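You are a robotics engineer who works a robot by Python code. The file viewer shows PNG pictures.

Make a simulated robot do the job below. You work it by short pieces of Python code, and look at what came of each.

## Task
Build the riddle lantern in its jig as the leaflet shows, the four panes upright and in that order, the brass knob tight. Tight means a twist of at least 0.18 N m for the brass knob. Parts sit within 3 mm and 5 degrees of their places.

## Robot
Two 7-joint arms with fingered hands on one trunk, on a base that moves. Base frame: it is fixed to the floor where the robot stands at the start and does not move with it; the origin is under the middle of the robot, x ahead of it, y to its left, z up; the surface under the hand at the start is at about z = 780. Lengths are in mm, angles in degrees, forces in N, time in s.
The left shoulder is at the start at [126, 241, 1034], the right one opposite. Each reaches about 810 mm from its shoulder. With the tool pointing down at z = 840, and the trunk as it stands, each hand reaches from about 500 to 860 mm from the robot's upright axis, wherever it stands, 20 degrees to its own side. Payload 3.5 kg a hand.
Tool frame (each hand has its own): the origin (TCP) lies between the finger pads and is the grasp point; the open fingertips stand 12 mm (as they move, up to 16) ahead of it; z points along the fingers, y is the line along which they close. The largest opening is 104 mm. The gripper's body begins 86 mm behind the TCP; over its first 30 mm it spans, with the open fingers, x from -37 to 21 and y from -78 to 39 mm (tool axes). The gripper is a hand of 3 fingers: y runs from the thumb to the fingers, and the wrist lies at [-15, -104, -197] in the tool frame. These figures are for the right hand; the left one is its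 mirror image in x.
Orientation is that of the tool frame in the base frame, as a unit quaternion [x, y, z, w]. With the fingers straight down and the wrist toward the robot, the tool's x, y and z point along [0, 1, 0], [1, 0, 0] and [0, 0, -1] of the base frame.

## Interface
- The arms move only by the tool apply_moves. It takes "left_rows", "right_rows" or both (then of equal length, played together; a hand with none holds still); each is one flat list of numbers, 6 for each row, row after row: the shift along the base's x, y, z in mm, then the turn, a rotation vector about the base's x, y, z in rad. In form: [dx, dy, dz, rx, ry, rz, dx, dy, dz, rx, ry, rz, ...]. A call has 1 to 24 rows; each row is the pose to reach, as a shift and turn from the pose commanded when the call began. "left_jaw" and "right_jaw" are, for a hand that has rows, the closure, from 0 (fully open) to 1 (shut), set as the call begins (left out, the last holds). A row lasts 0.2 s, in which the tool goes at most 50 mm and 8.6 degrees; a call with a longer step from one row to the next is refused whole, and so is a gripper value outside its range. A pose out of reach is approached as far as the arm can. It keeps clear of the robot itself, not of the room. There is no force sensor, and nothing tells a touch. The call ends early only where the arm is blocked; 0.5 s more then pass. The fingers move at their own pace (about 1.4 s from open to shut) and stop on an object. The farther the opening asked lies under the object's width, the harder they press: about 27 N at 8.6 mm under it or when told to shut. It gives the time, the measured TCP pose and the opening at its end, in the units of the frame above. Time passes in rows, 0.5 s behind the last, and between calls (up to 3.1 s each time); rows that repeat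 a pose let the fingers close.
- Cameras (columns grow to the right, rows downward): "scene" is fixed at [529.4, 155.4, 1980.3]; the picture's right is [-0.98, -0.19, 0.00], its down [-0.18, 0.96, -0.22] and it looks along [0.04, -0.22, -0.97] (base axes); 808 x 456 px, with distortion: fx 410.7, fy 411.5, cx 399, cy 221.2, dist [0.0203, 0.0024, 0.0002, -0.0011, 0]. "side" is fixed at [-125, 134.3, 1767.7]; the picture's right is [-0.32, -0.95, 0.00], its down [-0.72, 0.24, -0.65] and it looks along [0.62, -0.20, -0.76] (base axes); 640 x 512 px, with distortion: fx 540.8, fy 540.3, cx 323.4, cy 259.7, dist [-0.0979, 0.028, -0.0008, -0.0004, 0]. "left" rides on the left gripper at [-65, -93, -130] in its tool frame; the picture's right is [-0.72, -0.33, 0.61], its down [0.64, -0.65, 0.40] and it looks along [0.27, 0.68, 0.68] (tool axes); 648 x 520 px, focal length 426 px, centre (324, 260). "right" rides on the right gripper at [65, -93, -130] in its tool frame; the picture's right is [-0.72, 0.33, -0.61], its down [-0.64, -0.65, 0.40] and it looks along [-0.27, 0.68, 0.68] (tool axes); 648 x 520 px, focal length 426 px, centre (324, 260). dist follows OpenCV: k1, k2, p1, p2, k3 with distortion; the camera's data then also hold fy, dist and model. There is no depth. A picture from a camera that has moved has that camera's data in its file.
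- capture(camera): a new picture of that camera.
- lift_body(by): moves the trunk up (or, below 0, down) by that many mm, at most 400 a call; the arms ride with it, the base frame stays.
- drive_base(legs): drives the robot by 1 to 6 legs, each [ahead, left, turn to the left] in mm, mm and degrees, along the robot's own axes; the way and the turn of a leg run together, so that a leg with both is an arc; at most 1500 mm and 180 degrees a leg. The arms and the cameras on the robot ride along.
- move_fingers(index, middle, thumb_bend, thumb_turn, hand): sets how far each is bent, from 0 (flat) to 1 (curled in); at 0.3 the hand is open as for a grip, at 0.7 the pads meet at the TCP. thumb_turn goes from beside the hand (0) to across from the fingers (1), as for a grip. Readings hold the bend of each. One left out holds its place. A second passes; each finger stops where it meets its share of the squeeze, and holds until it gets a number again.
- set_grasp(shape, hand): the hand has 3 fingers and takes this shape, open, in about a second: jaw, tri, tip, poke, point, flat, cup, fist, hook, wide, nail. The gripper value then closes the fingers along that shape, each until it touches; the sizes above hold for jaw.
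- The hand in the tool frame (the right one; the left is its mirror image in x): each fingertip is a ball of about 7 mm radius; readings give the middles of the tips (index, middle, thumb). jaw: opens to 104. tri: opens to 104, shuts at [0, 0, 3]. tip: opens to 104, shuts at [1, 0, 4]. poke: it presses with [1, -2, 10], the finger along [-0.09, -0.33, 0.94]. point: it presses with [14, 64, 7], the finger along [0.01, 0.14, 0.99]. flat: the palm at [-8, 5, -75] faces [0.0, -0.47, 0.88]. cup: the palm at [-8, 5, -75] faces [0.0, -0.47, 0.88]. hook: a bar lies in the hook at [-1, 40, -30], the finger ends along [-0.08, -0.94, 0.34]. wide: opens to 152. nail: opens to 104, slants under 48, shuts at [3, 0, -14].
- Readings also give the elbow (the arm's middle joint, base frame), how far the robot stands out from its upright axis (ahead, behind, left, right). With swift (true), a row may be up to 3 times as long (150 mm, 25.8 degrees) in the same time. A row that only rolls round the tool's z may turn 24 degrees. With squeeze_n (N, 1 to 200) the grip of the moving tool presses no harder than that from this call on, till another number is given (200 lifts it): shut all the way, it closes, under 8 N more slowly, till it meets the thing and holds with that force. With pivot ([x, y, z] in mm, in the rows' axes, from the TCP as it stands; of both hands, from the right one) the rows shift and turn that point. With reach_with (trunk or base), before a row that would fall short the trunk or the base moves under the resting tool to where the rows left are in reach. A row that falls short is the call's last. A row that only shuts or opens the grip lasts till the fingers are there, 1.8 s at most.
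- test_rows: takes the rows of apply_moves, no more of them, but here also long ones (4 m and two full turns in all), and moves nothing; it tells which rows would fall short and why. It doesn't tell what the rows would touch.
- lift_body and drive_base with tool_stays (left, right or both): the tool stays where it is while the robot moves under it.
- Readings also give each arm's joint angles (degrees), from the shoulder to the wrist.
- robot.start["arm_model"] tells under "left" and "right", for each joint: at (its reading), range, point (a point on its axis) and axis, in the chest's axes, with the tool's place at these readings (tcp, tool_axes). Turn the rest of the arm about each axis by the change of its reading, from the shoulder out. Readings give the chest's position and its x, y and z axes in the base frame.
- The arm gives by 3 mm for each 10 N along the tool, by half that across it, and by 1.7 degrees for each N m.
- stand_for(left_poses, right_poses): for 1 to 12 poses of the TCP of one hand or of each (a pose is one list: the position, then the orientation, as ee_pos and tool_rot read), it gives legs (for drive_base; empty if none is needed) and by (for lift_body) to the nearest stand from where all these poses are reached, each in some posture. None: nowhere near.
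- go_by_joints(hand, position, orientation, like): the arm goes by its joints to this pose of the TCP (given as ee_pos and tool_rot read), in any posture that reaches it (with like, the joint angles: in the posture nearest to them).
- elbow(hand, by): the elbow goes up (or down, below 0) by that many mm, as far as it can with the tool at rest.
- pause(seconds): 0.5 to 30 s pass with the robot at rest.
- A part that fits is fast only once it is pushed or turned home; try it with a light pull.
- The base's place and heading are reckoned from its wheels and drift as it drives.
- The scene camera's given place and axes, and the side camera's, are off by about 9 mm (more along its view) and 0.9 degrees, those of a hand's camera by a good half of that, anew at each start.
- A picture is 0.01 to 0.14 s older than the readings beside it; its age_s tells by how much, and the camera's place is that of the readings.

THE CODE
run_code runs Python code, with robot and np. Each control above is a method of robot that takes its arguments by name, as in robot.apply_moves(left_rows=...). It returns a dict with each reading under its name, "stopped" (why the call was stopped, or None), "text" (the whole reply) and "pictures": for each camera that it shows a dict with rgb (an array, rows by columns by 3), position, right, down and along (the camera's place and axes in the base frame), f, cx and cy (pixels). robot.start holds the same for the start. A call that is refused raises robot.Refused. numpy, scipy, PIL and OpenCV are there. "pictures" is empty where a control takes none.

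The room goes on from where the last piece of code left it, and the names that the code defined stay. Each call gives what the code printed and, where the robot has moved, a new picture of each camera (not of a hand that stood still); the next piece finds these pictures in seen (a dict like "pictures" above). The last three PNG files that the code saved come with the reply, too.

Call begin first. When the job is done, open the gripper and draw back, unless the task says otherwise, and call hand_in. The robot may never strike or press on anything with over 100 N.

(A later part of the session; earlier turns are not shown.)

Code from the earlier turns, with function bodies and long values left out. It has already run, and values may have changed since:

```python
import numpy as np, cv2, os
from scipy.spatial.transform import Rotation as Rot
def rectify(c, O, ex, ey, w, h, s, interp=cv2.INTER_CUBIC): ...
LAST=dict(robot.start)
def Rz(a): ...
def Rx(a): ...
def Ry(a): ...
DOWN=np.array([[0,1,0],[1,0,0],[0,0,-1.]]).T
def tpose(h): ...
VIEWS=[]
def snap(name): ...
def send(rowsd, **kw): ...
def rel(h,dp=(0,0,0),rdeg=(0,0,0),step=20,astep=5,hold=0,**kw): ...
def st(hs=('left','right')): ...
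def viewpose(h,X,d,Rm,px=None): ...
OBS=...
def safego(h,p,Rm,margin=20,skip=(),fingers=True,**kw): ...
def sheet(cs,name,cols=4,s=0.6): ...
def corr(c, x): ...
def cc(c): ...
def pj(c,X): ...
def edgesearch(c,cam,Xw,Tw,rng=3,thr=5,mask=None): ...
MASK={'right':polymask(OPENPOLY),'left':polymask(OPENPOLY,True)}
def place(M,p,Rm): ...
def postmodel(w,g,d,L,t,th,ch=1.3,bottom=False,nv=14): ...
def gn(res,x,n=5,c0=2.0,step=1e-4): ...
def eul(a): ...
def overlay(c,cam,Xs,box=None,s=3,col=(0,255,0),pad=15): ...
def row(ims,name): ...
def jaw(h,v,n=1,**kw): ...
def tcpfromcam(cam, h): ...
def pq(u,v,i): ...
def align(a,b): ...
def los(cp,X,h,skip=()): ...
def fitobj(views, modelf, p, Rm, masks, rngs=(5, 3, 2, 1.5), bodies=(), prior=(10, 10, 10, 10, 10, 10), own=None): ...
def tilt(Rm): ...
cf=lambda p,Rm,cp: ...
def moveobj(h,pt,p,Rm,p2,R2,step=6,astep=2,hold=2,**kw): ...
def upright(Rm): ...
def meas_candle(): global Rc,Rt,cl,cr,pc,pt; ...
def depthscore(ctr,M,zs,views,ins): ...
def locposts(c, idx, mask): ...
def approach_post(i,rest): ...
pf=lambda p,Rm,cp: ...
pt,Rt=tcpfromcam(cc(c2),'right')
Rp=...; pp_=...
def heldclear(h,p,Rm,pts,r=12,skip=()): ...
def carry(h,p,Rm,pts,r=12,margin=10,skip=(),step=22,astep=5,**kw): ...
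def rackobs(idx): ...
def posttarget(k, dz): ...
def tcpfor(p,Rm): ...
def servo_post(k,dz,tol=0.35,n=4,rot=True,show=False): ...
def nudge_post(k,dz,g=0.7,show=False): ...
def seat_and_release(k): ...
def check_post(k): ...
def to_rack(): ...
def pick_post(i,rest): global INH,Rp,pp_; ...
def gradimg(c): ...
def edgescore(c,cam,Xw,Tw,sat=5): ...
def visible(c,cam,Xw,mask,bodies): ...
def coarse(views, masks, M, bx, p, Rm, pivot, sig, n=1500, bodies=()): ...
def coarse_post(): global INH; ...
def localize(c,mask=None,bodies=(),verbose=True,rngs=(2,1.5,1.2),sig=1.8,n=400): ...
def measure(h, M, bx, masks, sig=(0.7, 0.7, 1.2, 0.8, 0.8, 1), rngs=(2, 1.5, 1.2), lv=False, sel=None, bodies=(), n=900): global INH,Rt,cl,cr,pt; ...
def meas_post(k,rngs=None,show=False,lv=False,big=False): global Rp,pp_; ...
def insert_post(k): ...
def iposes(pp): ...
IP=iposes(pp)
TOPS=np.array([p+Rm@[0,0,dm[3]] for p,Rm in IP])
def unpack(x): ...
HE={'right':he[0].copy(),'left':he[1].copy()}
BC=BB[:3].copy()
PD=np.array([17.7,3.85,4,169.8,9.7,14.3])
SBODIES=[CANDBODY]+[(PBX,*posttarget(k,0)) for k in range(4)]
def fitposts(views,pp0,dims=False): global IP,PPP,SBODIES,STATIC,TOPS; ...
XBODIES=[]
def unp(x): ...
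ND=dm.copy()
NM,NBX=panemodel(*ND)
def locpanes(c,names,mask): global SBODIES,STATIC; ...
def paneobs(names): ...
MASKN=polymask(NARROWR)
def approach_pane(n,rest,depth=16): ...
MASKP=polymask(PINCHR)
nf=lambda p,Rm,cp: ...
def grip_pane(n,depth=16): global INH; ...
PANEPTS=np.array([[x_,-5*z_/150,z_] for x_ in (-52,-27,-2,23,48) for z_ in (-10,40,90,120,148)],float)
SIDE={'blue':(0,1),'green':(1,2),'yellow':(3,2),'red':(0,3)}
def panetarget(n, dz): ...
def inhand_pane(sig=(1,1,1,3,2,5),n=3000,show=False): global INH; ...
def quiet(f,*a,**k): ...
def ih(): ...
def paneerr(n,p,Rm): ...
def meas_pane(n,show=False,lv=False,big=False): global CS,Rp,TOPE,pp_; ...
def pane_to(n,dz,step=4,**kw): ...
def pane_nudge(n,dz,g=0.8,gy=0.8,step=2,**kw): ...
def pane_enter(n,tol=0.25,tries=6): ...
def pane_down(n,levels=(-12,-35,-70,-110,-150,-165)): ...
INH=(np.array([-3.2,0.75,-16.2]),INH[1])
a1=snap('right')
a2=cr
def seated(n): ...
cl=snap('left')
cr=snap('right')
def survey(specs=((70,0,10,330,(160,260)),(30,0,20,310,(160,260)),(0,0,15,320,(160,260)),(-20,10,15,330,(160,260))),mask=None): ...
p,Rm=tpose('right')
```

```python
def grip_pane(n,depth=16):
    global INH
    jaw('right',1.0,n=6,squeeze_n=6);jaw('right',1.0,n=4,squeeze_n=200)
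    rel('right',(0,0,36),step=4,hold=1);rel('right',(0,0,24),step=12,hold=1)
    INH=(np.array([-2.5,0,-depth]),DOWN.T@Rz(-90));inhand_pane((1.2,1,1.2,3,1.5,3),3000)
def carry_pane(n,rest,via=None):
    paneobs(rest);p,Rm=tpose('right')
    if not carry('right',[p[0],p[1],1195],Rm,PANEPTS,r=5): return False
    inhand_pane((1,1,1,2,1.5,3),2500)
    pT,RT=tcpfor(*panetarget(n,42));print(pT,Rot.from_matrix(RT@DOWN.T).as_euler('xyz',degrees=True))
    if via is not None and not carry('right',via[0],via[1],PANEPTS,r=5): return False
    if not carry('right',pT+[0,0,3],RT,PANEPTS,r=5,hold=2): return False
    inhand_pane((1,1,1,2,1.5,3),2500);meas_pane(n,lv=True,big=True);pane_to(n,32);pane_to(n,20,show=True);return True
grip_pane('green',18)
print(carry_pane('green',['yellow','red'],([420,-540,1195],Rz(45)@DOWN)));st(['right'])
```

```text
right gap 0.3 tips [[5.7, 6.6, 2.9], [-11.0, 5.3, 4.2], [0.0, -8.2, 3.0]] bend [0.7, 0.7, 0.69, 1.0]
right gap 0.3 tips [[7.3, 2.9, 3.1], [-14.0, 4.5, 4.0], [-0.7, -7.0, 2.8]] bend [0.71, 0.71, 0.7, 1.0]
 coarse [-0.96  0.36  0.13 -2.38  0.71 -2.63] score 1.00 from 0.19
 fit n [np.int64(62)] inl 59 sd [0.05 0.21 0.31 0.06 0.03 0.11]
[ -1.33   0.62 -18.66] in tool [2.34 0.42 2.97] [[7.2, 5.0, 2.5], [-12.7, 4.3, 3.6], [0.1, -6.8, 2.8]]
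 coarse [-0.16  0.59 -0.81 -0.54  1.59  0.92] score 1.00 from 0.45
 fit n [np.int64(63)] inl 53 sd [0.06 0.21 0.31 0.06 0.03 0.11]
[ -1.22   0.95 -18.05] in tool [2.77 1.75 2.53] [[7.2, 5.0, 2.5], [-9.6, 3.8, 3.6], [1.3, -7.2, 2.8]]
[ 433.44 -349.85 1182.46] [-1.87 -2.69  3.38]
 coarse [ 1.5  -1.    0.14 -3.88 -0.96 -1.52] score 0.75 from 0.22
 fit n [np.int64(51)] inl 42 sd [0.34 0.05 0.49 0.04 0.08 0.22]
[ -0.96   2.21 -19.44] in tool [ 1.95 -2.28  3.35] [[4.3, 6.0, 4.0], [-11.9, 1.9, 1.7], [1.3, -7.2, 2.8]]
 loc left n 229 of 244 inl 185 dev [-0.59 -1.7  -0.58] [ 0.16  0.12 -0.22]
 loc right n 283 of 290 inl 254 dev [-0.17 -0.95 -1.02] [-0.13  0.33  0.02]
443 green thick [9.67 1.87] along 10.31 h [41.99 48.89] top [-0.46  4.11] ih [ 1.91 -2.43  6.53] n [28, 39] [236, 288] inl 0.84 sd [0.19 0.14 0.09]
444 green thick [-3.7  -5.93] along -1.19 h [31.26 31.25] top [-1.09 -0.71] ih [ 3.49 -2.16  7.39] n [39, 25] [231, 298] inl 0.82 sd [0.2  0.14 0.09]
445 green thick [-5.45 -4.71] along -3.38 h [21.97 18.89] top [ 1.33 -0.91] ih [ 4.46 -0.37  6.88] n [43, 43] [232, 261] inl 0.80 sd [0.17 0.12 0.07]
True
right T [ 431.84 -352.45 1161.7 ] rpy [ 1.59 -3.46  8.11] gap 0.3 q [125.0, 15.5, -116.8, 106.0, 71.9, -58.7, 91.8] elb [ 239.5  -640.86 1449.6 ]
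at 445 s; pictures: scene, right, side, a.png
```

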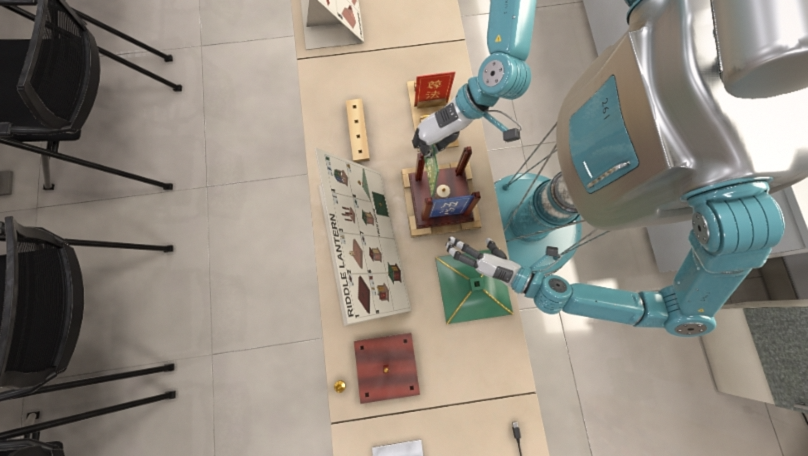

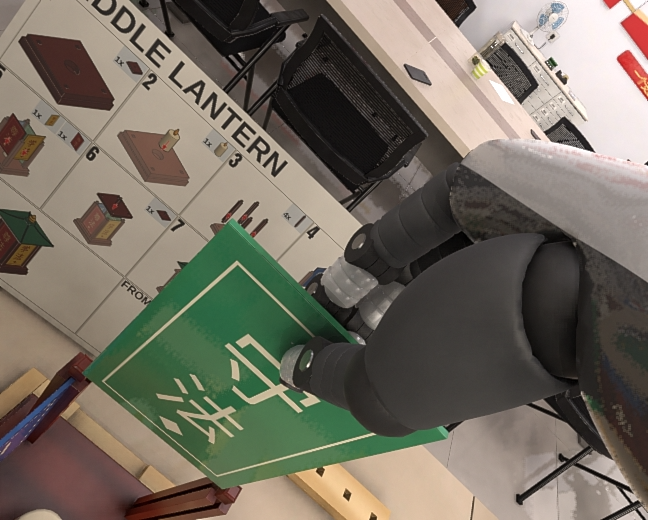

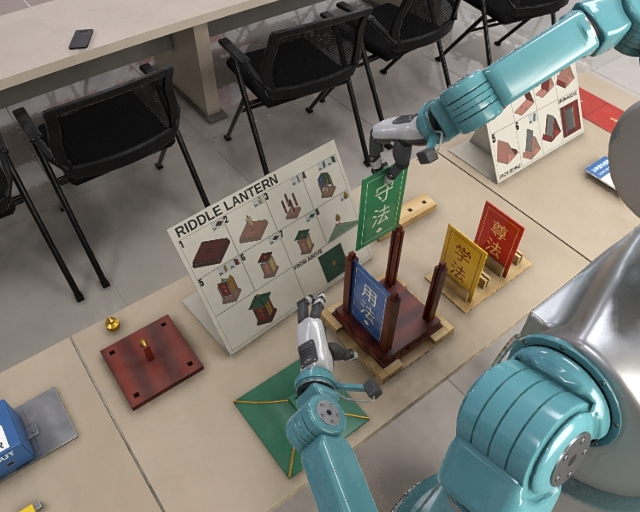

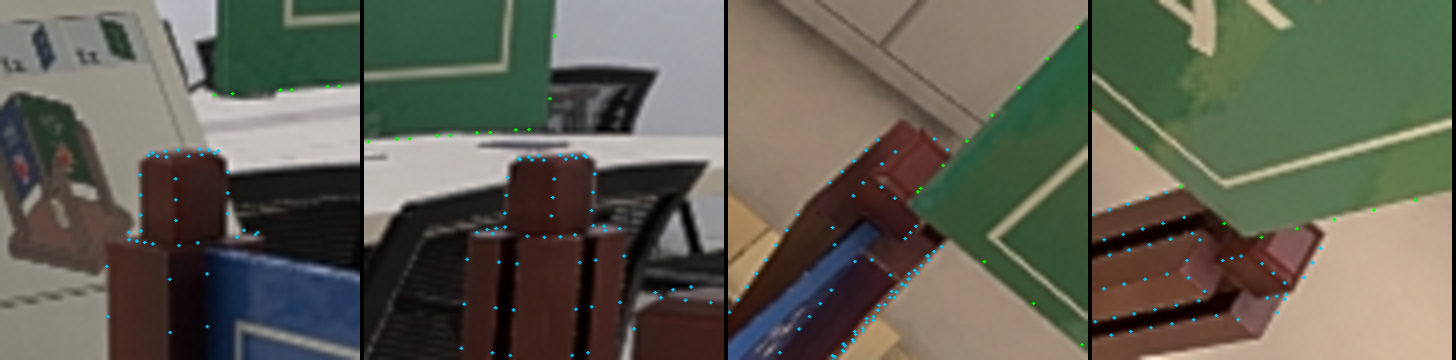

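```python
sift2=cv2.SIFT_create(contrastThreshold=0.02)
TS_=3.0
def face(c,cam,p,Rm,mask,pad=14):
    s=np.sign((cam['position']-p)@Rm[:,1]);ex=-s*Rm[:,0]
    O_=p+s*Rm[:,1]*ND[1]/2-ex*(54.5+pad)+Rm[:,2]*pad
    im=rectify(dict(cam,rgb=c['rgb']),O_,ex,-Rm[:,2],109+2*pad,168+2*pad,TS_)
    m=rectify(dict(cam,rgb=(255*~mask).astype(np.uint8)),O_,ex,-Rm[:,2],109+2*pad,168+2*pad,TS_)>250
    return im,m,O_,ex,s
TEMPL={}
def mktempl(n,c,p,Rm,mask):
    im,m,O_,ex,s=face(c,cc(c),p,Rm,mask);m2=np.zeros_like(m);k=int(18*TS_);m2[k:-k,k:-k]=True
    g=cv2.cvtColor(im,cv2.COLOR_RGB2GRAY);TEMPL[n]=(g,cv2.erode((m&m2).astype(np.uint8),np.ones((9,9))),im)
def init_pane(n,c,p,Rm,mask):
    cam=cc(c);g0,m0,_=TEMPL[n]
    pts=cv2.goodFeaturesToTrack(g0,60,0.03,12,mask=m0,blockSize=7).reshape(-1,2)
    for W in (60,14):
        im,m,O_,ex,s=face(c,cam,p,Rm,mask);g=np.pad(cv2.cvtColor(im,cv2.COLOR_RGB2GRAY),100,mode='edge');g0p=np.pad(g0,100,mode='edge');A=[];Bq=[];r=24
        for u,v in pts.astype(int):
            t=g0p[v+100-r:v+101+r,u+100-r:u+101+r];w=g[v+100-r-W:v+101+r+W,u+100-r-W:u+101+r+W]
            cm=cv2.matchTemplate(w,t,cv2.TM_CCOEFF_NORMED);j,i=np.unravel_index(np.argmax(cm),cm.shape)
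            if cm[j,i]>0.7: A.append((u,v));Bq.append((u+i-W,v+j-W))
        A=np.float32(A);Bq=np.float32(Bq);Hm,inl=cv2.findHomography(A,Bq,cv2.RANSAC,3.0);k=inl.ravel()>0
        Xo=np.c_[-s*(A[k,0]/TS_-68.5),np.full(k.sum(),s*ND[1]/2),14-A[k,1]/TS_]
        uv=pj(cam,O_+Bq[k,:1]/TS_*ex-Bq[k,1:]/TS_*Rm[:,2])
        po=lambda x:(p+x[:3],Rot.from_rotvec(np.radians(x[3:])).as_matrix()@Rm)
        x,_,r0=gn(lambda x:np.r_[(pj(cam,Xo@po(x)[1].T+po(x)[0])-uv).ravel()/0.5,x/[2,2,2,8,8,8]],np.zeros(6),8,c0=30);p,Rm=po(x)
    print(' pattern',k.sum(),'of',len(pts),'rms %.2f'%(0.5*np.sqrt((r0[:-6]**2).mean())));return p,Rm
CURP='green'
def inhand_pane(sig=None,n=None,show=False):
    global INH
    c2=snap('right');c2['fit']=corr(c2,HE['right']);pt,Rt=tcpfromcam(cc(c2),'right')
    p,Rm=init_pane(CURP,c2,pt+Rt@INH[0],Rt@INH[1],MASKP)
    p,Rm=fitobj([c2],nf,p,Rm,[MASKP],rngs=(3,2,1.5),own=NBX,prior=(1,1,1,1,1,1))
    INH=(Rt.T@(p-pt),Rt.T@Rm);print(ih())
    if show: row([overlay(c2,cc(c2),[nf(p,Rm,0)[0][fitobj.E[0][2]]],box=(50,200,470,510),s=2)],'b.png')
# template from the first picture of the green pane in the hand
cand=[c for c in VIEWS if c['name']=='right' and 990<c['tcp']['right'][0][2]<1003 and c['tcp']['right'][0][1]<-700];c0=cand[-1]
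pt0,Rt0=tcpfromcam(cc(c0),'right');I0=(np.array([-1.33,0.62,-18.66]),eul([2.34,0.42,2.97])@DOWN.T@Rz(-90))
mktempl('green',c0,pt0+Rt0@I0[0],Rt0@I0[1],MASKP);row([TEMPL['green'][2]],'c.png')
inhand_pane(show=True)
def meas_pane(n,show=False,lv=False,big=False):
    global pp_,Rp,CS,TOPE
    quiet(inhand_pane)
    pp_,Rp=measure('right',NM,NBX,[MASK['left'],MASKP],lv=lv,sig=(.3,.3,.4,.15,.15,.3),n=300)
    CS,TOPE=paneerr(n,pp_,Rp)
    print('%.0f'%LAST['clock'],n,'thick',CS[:,1],'along %.2f'%CS[:,0].mean(),'h',CS[:,2],'top',TOPE[:2],'ih',ih()[2:6],measure.info)
    if show:
        Xw=place(NM,pp_,Rp)[0];ims=[]
        for c,e,es in zip((cl,cr),measure.E,measure.ES):
            for k in SIDE[n]:
                u,v=pj(cc(c),TOPS[k]+[0,0,8])[0].astype(int);u=int(np.clip(u,45,603));v=int(np.clip(v,45,475))
                ims.append(overlay(c,cc(c),[Xw[e[2]],measure.XS[es[2]]],box=(u-45,v-45,u+45,v+45),s=4))
        row(ims,'a.png')
meas_pane('green',show=True,lv=True)
```

```text
pattern 53 of 60 rms 0.18
 fit n [np.int64(64)] inl 60 sd [0.18 0.06 0.24 0.03 0.05 0.11]
[ -0.19   0.95 -18.74   3.9   -0.36   6.06  -0.02 -10.51 148.86]
 loc left n 228 of 244 inl 176 dev [-1.3  -1.15 -2.91] [-0.21  0.1  -0.08]
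 loc right n 255 of 266 inl 204 dev [ 0.76 -0.62 -1.27] [0.08 0.08 0.08]
445 green thick [-6.67 -4.01] along -3.19 h [22.06 18.99] top [ 1.5  -3.01] ih [-18.97   3.87  -0.34   5.98] n [32, 64] [231, 259] inl 0.82 sd [0.15 0.11 0.09]
at 445 s; pictures: c.png, b.png, a.png
```

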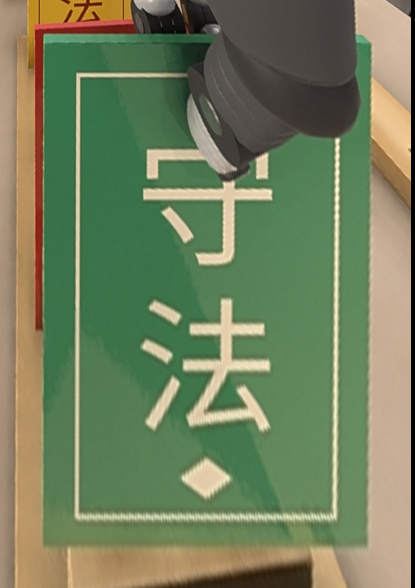

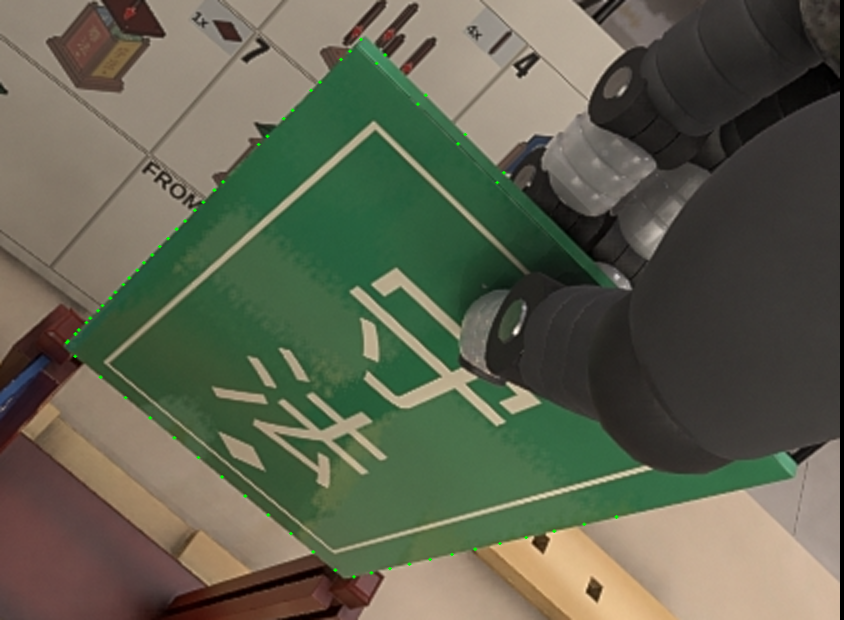

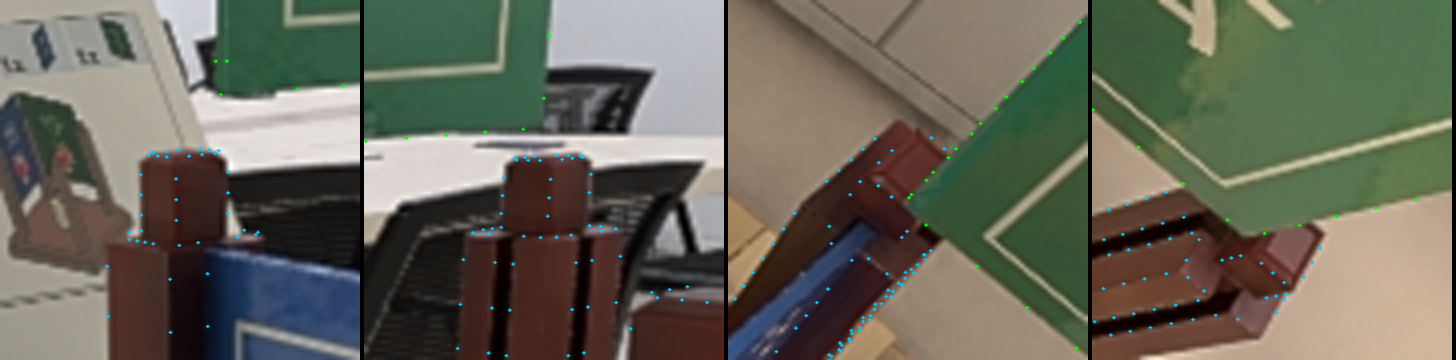

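```python
PTOP,_=postmodel(*PD,nv=60);k_=PTOP[0][:,2]>128;PTOP=(PTOP[0][k_],PTOP[1][k_])
def localtop(k,masks,extra=()):
    Xw,Tw=place(PTOP,*IP[k]);x=np.zeros(2)
    for rng in (2,1.3):
        E=[]
        for c,m in zip((cl,cr),masks):
            q,n_,ok=edgesearch(c,cc(c),Xw+np.r_[x,0],Tw,rng=rng,mask=m,thr=4);ok&=visible(c,cc(c),Xw,m,SBODIES+[(b[0]+np.array([[-.6]*3,[.6]*3]),b[1],b[2]) for b in list(XBODIES)+list(extra)]);E.append((q,n_,ok))
        x,sd_,r0=gn(lambda x:np.concatenate([((pj(cc(c),Xw[ok]+np.r_[x,0])-q[ok])*n_[ok]).sum(1)/0.4 for c,(q,n_,ok) in zip((cl,cr),E)]+[x/1.0]),x,3,c0=1.5)
    return x
_mp=meas_pane
def meas_pane(n,show=False,lv=False,big=False):
    global CS
    quiet(_mp,n,show,lv);tR=panetarget(n,0)[1]
    L=np.array([tR.T@np.r_[localtop(k,[MASK['left'],MASKP],[(NBX,pp_,Rp)]),0] for k in SIDE[n]])
    CS=CS-0.8*L
    print('%.0f'%LAST['clock'],n,'thick',CS[:,1],'along %.2f'%CS[:,0].mean(),'h',CS[:,2],'top',TOPE[:2],'ih',ih()[2:6],'posts',L[:,:2].ravel(),measure.info[:30])
pane_to('green',22);pane_to('green',19,show=True)
```

```text
446 green thick [-0.5  -0.11] along -0.20 h [22.45 22.45] top [-0.23 -0.23] ih [-19.09   3.86  -0.28   5.9 ] posts [ 0.03  0.01 -0.06 -0.07] n [31, 64] [235, 258] inl 0.89
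447 green thick [-0.68 -0.12] along -0.23 h [19.31 19.26] top [-0.16 -0.34] ih [-19.17   3.84  -0.26   5.83] posts [ 0.03  0.03 -0.05 -0.07] n [30, 64] [234, 272] inl 0.89
at 447 s; pictures: scene, side, a.png
```

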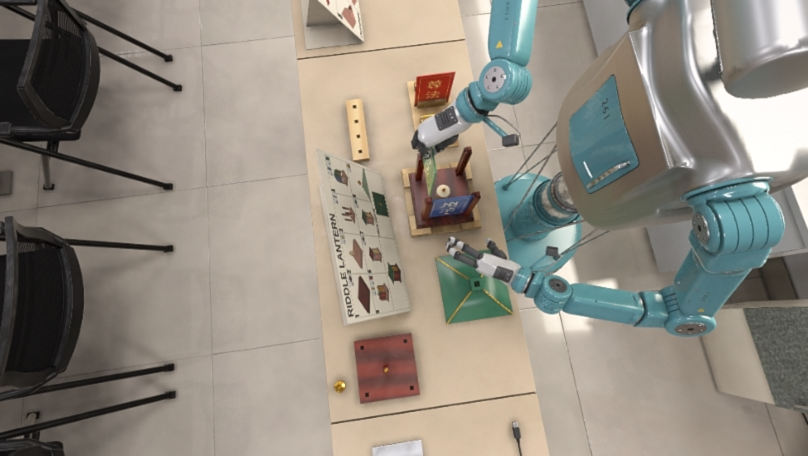

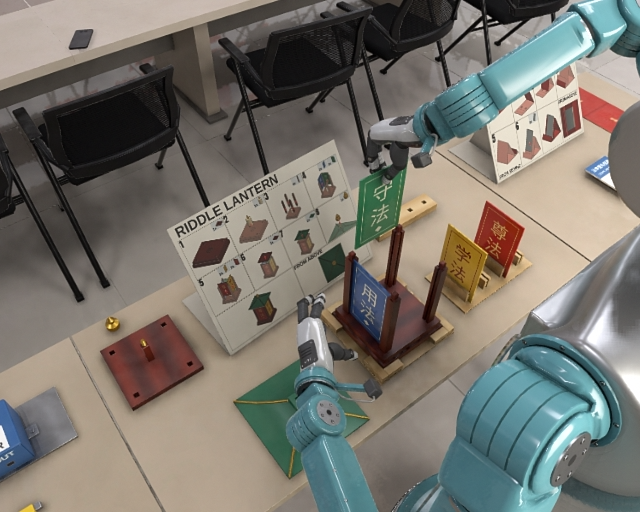

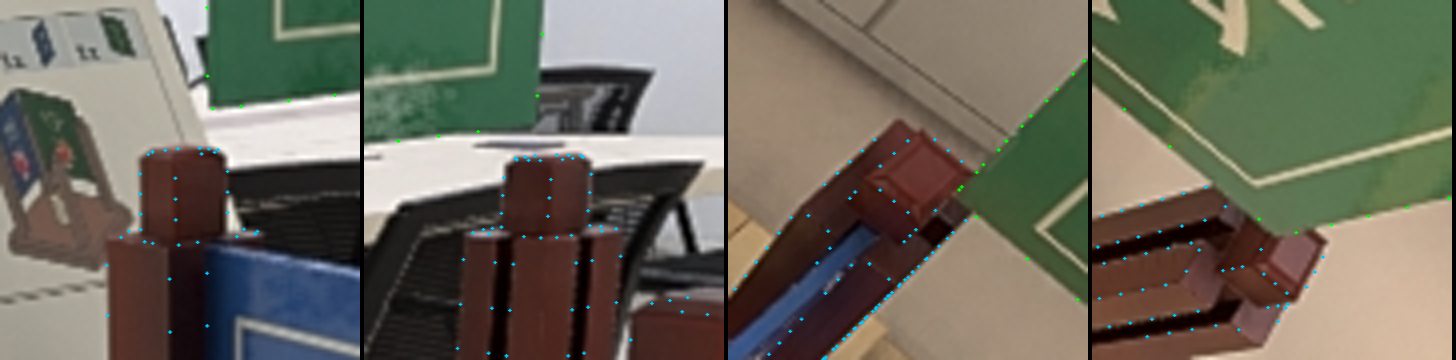

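```python
def pane_step(n,dz,g,gy=0.8,step=2,**kw):
    tp,tR=panetarget(n,0);e=np.array([CS[:,0].mean(),CS[:,1].mean(),0]);yaw=np.degrees((CS[1,1]-CS[0,1])/109)
    bot=pp_+Rp@[0,0,-ND[2]];dR=Rz(-gy*yaw) if abs(yaw)>0.1 else np.eye(3)
    moveobj('right',pt,bot,np.eye(3),bot-g*(tR@e)+[0,0,dz-CS[:,2].min()],dR,step=step,hold=2);meas_pane(n,**kw)
def pane_insert(n,levels=((17,0.7),(10,0.5),(5,0.4),(2.2,0.35))):
    for dz,g in levels:
        i0=ih();pane_step(n,dz,g)
        if np.abs(ih()[3:6]-i0[3:6]).max()>0.35: print('shifted in hand');return False
    for t in range(3):
        if abs(CS[1,1]-CS[0,1])>0.45 or abs(CS[:,1].mean())>1.0: pane_step(n,2.2,0.4);continue
        i0=ih();pane_step(n,-1.8,0.3,gy=0,step=1.0,show=True)
        if CS[:,2].max()<-0.9: return True
        print('not in');return False
    return False
print(pane_insert('green'))
```

```text
448 green thick [1.11 0.51] along 0.06 h [16.93 16.84] top [0.19 1.05] ih [-18.96   3.89  -0.28   5.95] posts [-0.01 -0.   -0.04 -0.05] n [32, 64] [231, 251] inl 0.88
449 green thick [-0.62 -0.03] along 0.41 h [9.98 9.9 ] top [ 0.48 -0.27] ih [-18.99   3.88  -0.27   5.95] posts [ 0.02  0.06 -0.14 -0.15] n [33, 63] [231, 264] inl 0.89
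450 green thick [0.75 0.86] along -0.17 h [5.04 5.03] top [-0.23 -0.02] ih [-18.84   3.88  -0.28   5.95] posts [-0.02  0.03 -0.17 -0.22] n [31, 66] [225, 243] inl 0.88
451 green thick [0.68 1.37] along -0.12 h [2.18 2.14] top [-0.11  0.31] ih [-18.85   3.93  -0.25   5.55] posts [ 0.    0.02 -0.16 -0.2 ] n [34, 65] [223, 228] inl 0.88
shifted in hand
False
at 451 s; pictures: scene, right, side
```

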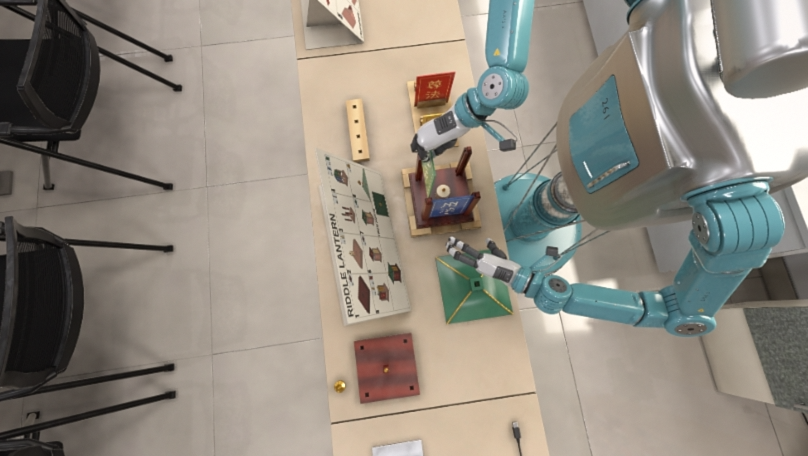

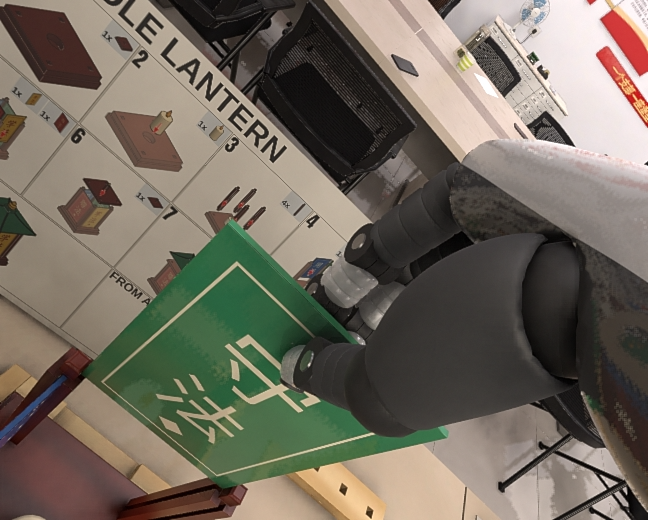

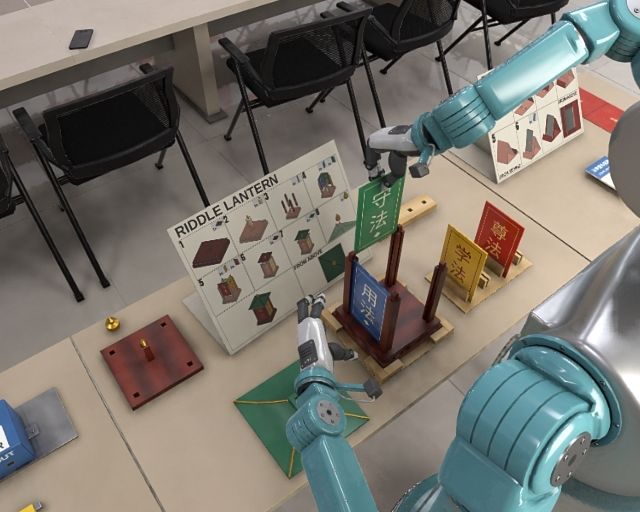

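```python
meas_pane('green');meas_pane('green',show=True)
row([overlay(cr,cc(cr),[place(NM,pp_,Rp)[0][measure.E[1][2]]],box=(60,205,470,505),s=2.6)],'b.png')
```

```text
451 green thick [0.6  1.38] along -0.09 h [2.18 2.13] top [-0.07  0.35] ih [-18.88   3.94  -0.26   5.53] posts [ 0.01  0.06 -0.17 -0.19] n [34, 65] [224, 243] inl 0.88
451 green thick [0.73 1.36] along -0.08 h [1.87 1.86] top [-0.16  0.37] ih [-18.67   3.95  -0.27   5.63] posts [-0.01  0.1  -0.2  -0.23] n [34, 65] [224, 225] inl 0.88
at 451 s; pictures: a.png, b.png
```

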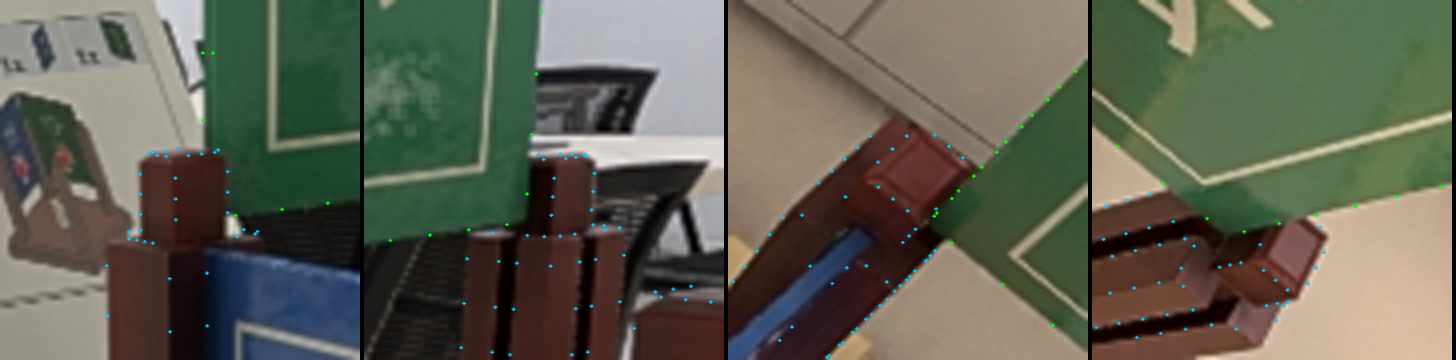

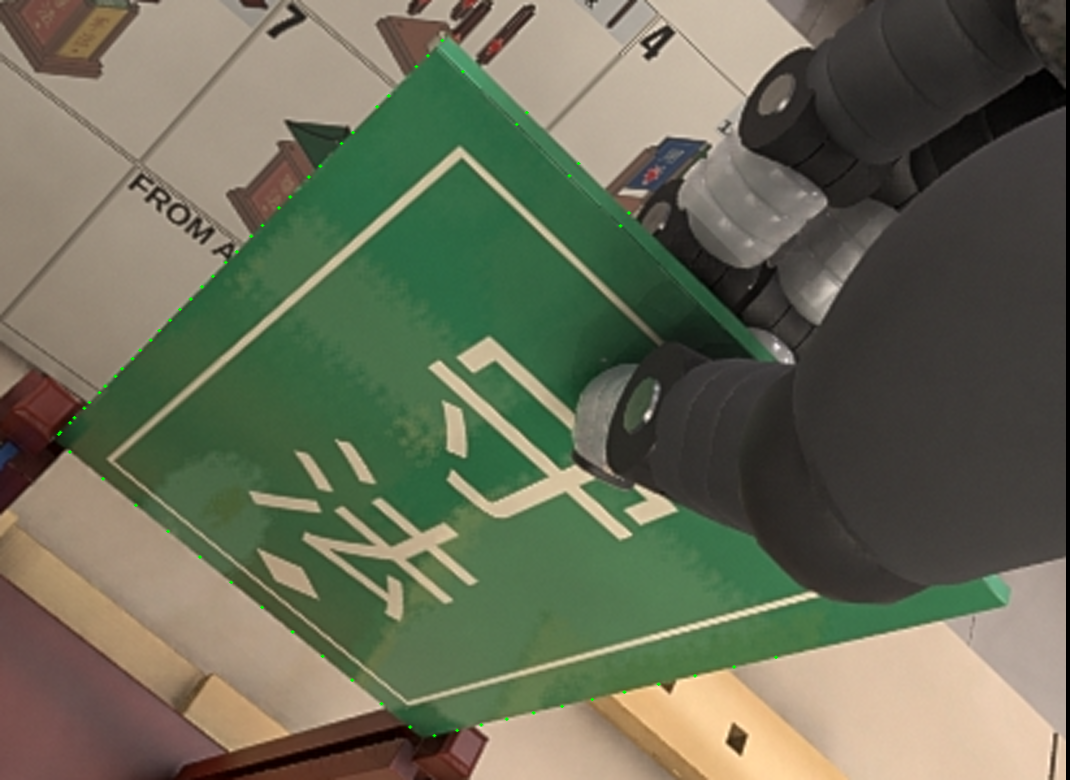

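```python
rv=[c for c in VIEWS if c['name']=='right'][-16:]
g=[cv2.cvtColor(c['rgb'],cv2.COLOR_RGB2GRAY) for c in rv]
p0=np.float32([[237,261],[102,382],[217,476],[170,425],[230,435],[250,335]]).reshape(-1,1,2)
for c,gi in list(zip(rv,g))[::2]:
    p1,s1,_=cv2.calcOpticalFlowPyrLK(g[-1],gi,p0,None,winSize=(13,13),maxLevel=1);print(c['id'],'%.1f'%c['tcp']['right'][0][2],(p1-p0).ravel())
```

```text
264 1163.5 [  0.15  -0.6    0.5   -0.65 -12.99   0.59   0.27  -0.14  -0.47  -0.15  -0.14  -0.32]
267 1160.3 [  0.15  -0.64   0.44  -0.62 -13.11   0.63   0.18  -0.13  -0.31   0.03  -0.13  -0.35]
270 1158.1 [ 0.15 -0.67  0.41 -0.56 -4.44  1.55  0.04 -0.11 -0.31  0.11 -0.12 -0.43]
273 1150.4 [ 0.13 -0.63  0.46 -0.58 -0.03  0.56  0.14 -0.14 -0.33  0.01 -0.13 -0.35]
276 1145.2 [ 0.13 -0.63  0.45 -0.52 -0.1   0.43 -0.02 -0.22 -0.09  0.16 -0.09 -0.48]
279 1142.7 [ 0.02 -0.06 -0.   -0.02 -0.    0.03 -0.13 -0.09  0.15  0.13  0.01 -0.14]
282 1142.7 [ 0.   -0.03 -0.01 -0.    0.02  0.02 -0.06 -0.05  0.08  0.06  0.01 -0.07]
285 1142.7 [ 0.   -0.03 -0.   -0.01  0.01  0.02 -0.06 -0.04  0.06  0.05 -0.   -0.06]
at 451 s; pictures: none, as the robot has not moved
```

```python
print(pane_insert('green',levels=((2.2,0.8),(2.2,0.4))))
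```

```text
452 green thick [0.18 0.2 ] along -0.38 h [1.92 1.89] top [-0.46 -0.22] ih [-18.15   4.02  -0.27   5.85] posts [ 0.02  0.07 -0.32 -0.28] n [40, 66] [218, 232] inl 0.85
453 green thick [-0.08  0.43] along -0.33 h [2.41 2.36] top [-0.35 -0.42] ih [-18.57   3.97  -0.24   5.6 ] posts [ 0.04  0.05 -0.27 -0.27] n [33, 66] [218, 232] inl 0.88
454 green thick [ 0.18 -0.17] along 0.95 h [2.33 2.33] top [ 0.88 -0.53] ih [-18.79   3.97  -0.28   5.55] posts [ 0.05  0.08 -0.21 -0.23] n [33, 65] [220, 259] inl 0.89
455 green thick [ 0.41 -0.76] along 0.84 h [-1.74 -0.54] top [-1.    0.68] ih [-20.45   4.3   -0.77   5.78] posts [-0.1  -0.04  0.11 -0.01] n [34, 61] [222, 212] inl 0.84
not in
False
at 455 s; pictures: scene, right, side, a.png
```

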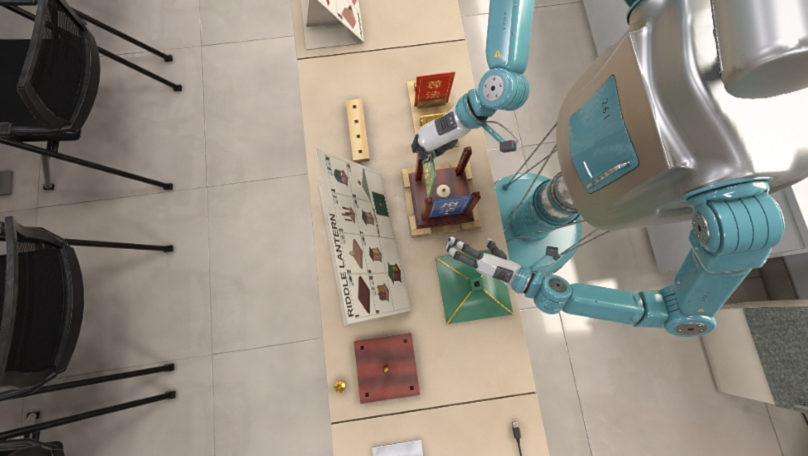

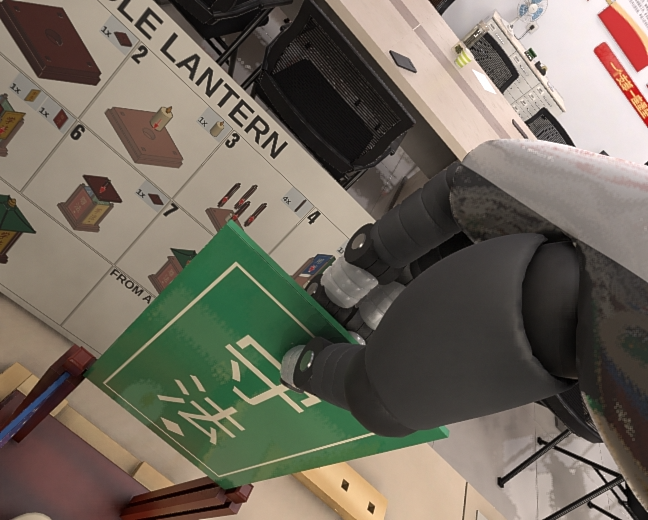

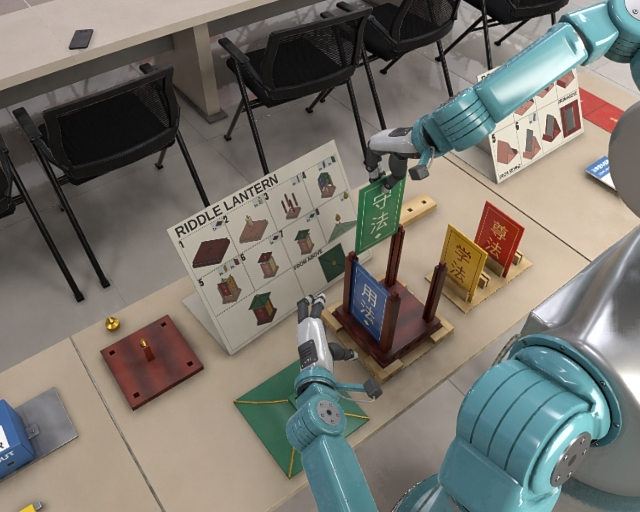

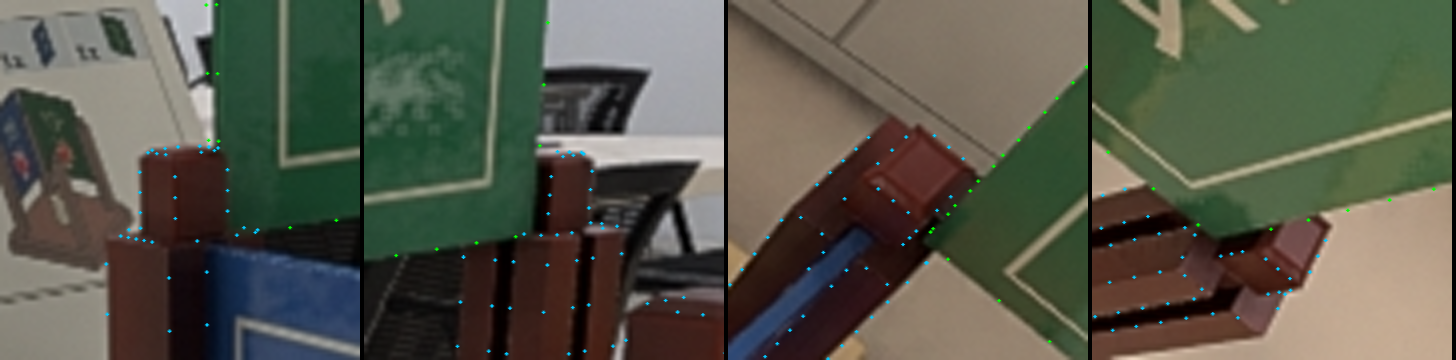

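```python
def swing(n,j,dz,g=1.0,shift=0):
    # keep corner 1-j, bring corner j over its groove
    tp,tR=panetarget(n,0);o=tp-[0,0,ND[2]];piv=o+tR@CS[1-j]
    ang=-g*np.degrees((CS[j,1]-0.5*CS[1-j,1])/109)*(1 if j else -1)
    moveobj('right',pt,piv,np.eye(3),piv+tR@[-0.5*CS[:,0].mean(),-0.5*CS[1-j,1],dz],Rz(ang),step=1,hold=2);meas_pane(n,show=True)
swing('green',1,1.3)
```

```text
456 green thick [0.15 0.69] along -0.34 h [0.09 0.07] top [-0.36 -0.27] ih [-18.68   3.94  -0.24   5.61] posts [ 0.01  0.07 -0.17 -0.2 ] n [34, 66] [224, 232] inl 0.87
at 456 s; pictures: scene, side, a.png
```

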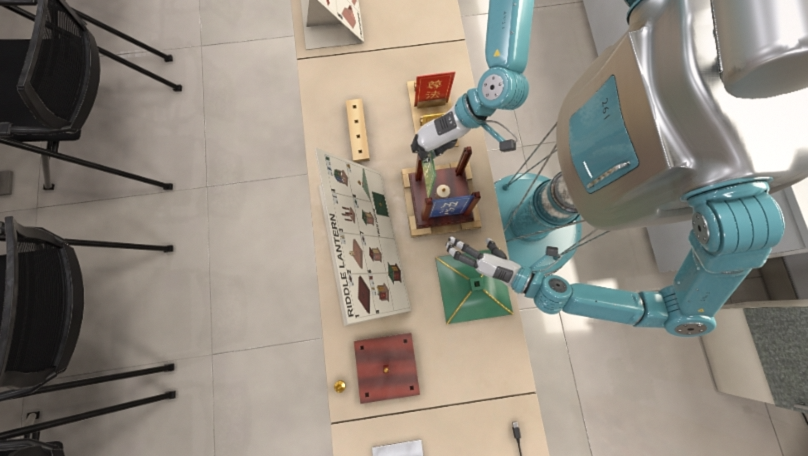

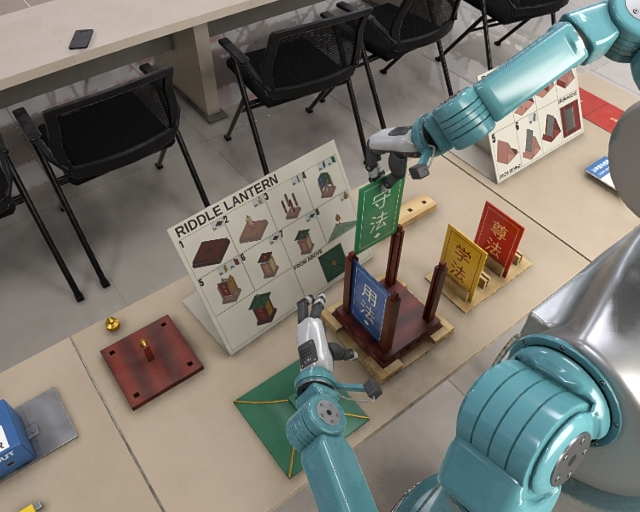

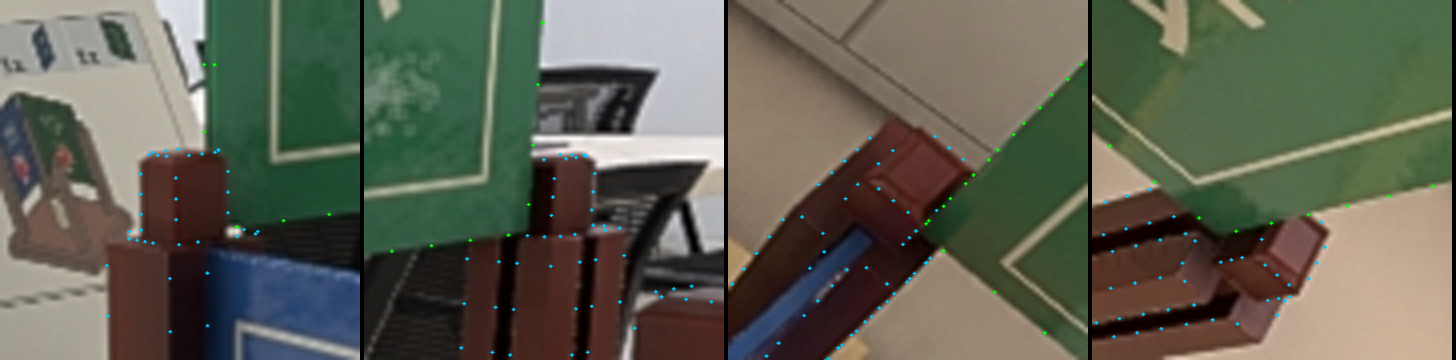

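```python
tR=panetarget('green',0)[1]
send({'right':[(tR@np.array([0.1,-0.3,z]),np.zeros(3)) for z in (0.5,0,-0.7,-1.5,-2.3,-2.3,-2.3)]});meas_pane('green',show=True)
```

```text
457 green thick [-0.52  0.11] along -0.15 h [-2.09 -2.17] top [-0.05 -1.3 ] ih [-18.9    3.78  -0.2    5.52] posts [ 0.02  0.02 -0.12 -0.18] n [33, 65] [216, 234] inl 0.89
at 457 s; pictures: scene, side, a.png
```

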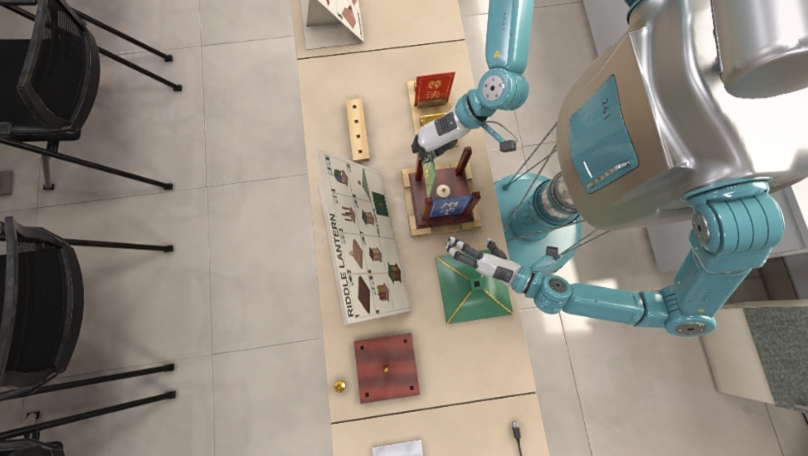

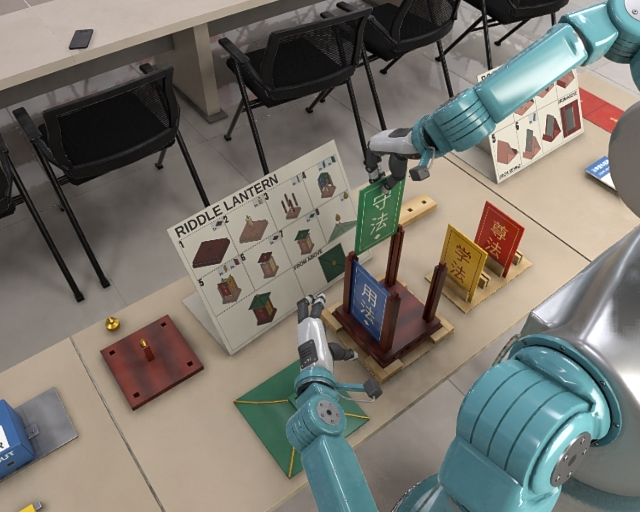

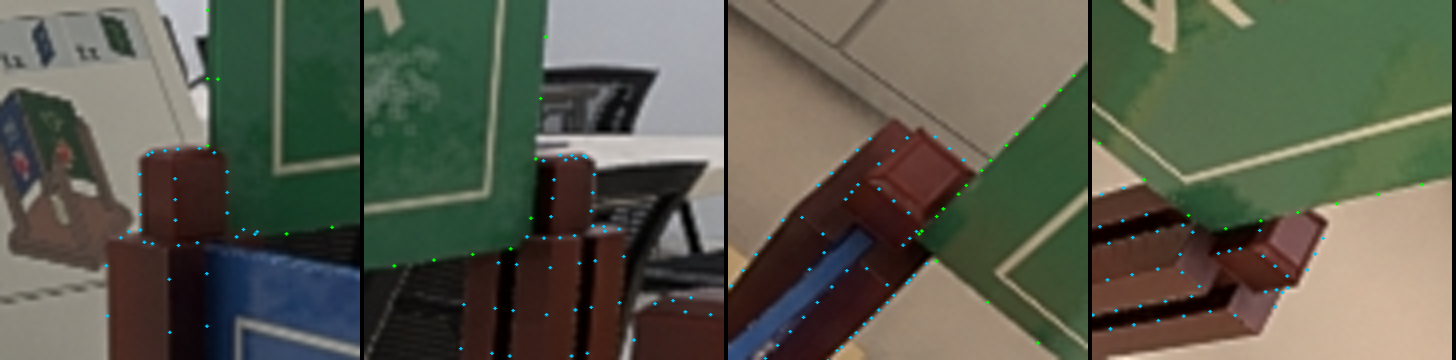

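```python
def pat_inhand():
    c2=snap('right');c2['fit']=corr(c2,HE['right']);pt,Rt=tcpfromcam(cc(c2),'right')
    p,Rm=quiet(init_pane,CURP,c2,pt+Rt@INH[0],Rt@INH[1],MASKP)
    I=(Rt.T@(p-pt),Rt.T@Rm);return np.r_[I[0],Rot.from_matrix(I[1]@(DOWN.T@Rz(-90)).T).as_euler('xyz',degrees=True)]
def pane_down(n):
    tp,tR=panetarget(n,0)
    for L in (-12,-35):
        e=0.5*np.array([TOPE[0],TOPE[1],0])+0.5*np.array([CS[:,0].mean(),CS[:,1].mean(),0])
        rel('right',-0.5*(tR@e)+[0,0,L-CS[:,2].mean()],step=2.5 if L>-20 else 4,hold=2);meas_pane(n)
        if abs(CS[:,2].mean()-L)>2.5: print('does not follow');return False
    h=CS[:,2].mean();i0=pat_inhand();z0=tpose('right')[0][2]-h;e=np.array([TOPE[0],TOPE[1],0])
    for L in (-70,-110,-150,-166,-169.5):
        rel('right',-0.5*(tR@e)+[0,0,L-h],step=5 if L>-160 else 2.5,hold=2);h=L;e=e*0;i1=pat_inhand();hz=tpose('right')[0][2]-z0
        print(L,'tcp says %.1f'%hz,'in hand change',i1-i0)
        if L>-168 and (abs(hz-L)>3.5 or abs(i1[2]-i0[2])>2.5): print('does not follow');return False
    return True
def pane_release(n):
    jaw('right',0.72,n=3);rel('right',(0,0,15),step=6);rel('right',(0,0,75),step=15,hold=1);seated(n)
if pane_down('green'): pane_release('green')
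```

```text
459 green thick [-0.5   0.21] along -0.27 h [-12.16 -12.3 ] top [-0.07 -1.11] ih [-19.03   3.84  -0.19   5.42] posts [ 0.02  0.01 -0.07 -0.13] n [28, 62] [213, 231] inl 0.89
460 green thick [-0.04  0.84] along -0.34 h [-34.57 -34.35] top [-0.66 -0.38] ih [-18.99   3.93  -0.33   5.33] posts [ 0.   -0.01  0.04 -0.04] n [20, 56] [216, 216] inl 0.89
-70 tcp says -69.8 in hand change [-2.19  0.15 -0.46  0.43 -0.51 -1.06]
-110 tcp says -110.4 in hand change [-2.78  1.2   0.45  2.31  0.99 -7.47]
-150 tcp says -149.5 in hand change [ 0.85  1.36 -1.85  2.42 -0.78 17.99]
-166 tcp says -166.1 in hand change [-1.06  0.65 -0.51 -0.63  2.07  7.43]
-169.5 tcp says -170.0 in hand change [-0.69  0.75 -0.44 -0.21  0.63  9.36]
right gap 27.9 tips [[6.8, 20.9, 4.4], [-11.5, 21.7, 3.6], [0.4, -21.5, 2.6]] bend [0.59, 0.59, 0.59, 1.0]
at 475 s; pictures: scene, right, side
```

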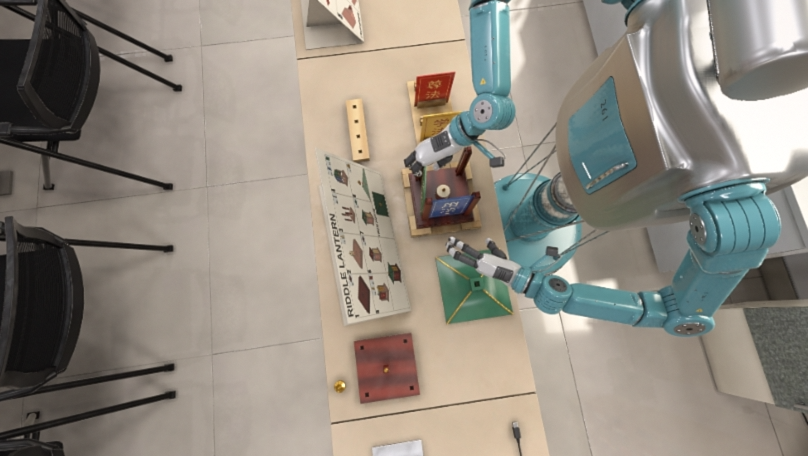

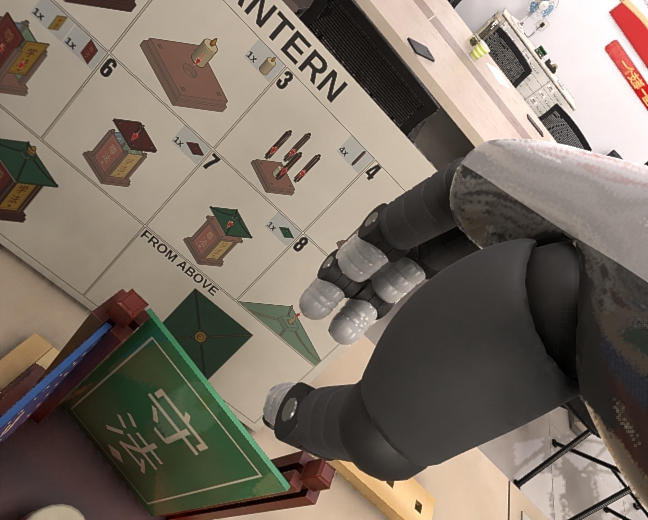

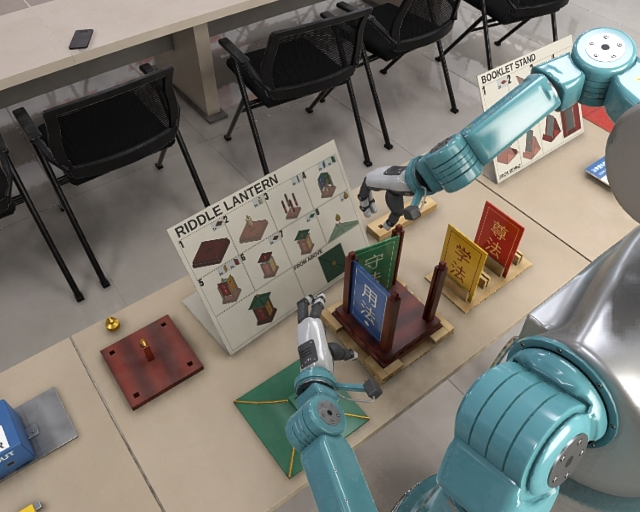

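```python
rv=[c for c in VIEWS if c['name']=='right'][-6:]
sheet([c['rgb'][150:,:520] for c in rv],'a.png',3,0.9)
cl=snap('left');cr=snap('right')
row([cv2.resize(cr['rgb'][270:,:360],None,fx=2.6,fy=2.6,interpolation=cv2.INTER_CUBIC),cv2.resize(cl['rgb'][150:400,400:],None,fx=2.6,fy=2.6,interpolation=cv2.INTER_CUBIC)],'b.png')
```

```text
at 475 s; pictures: a.png, b.png
```

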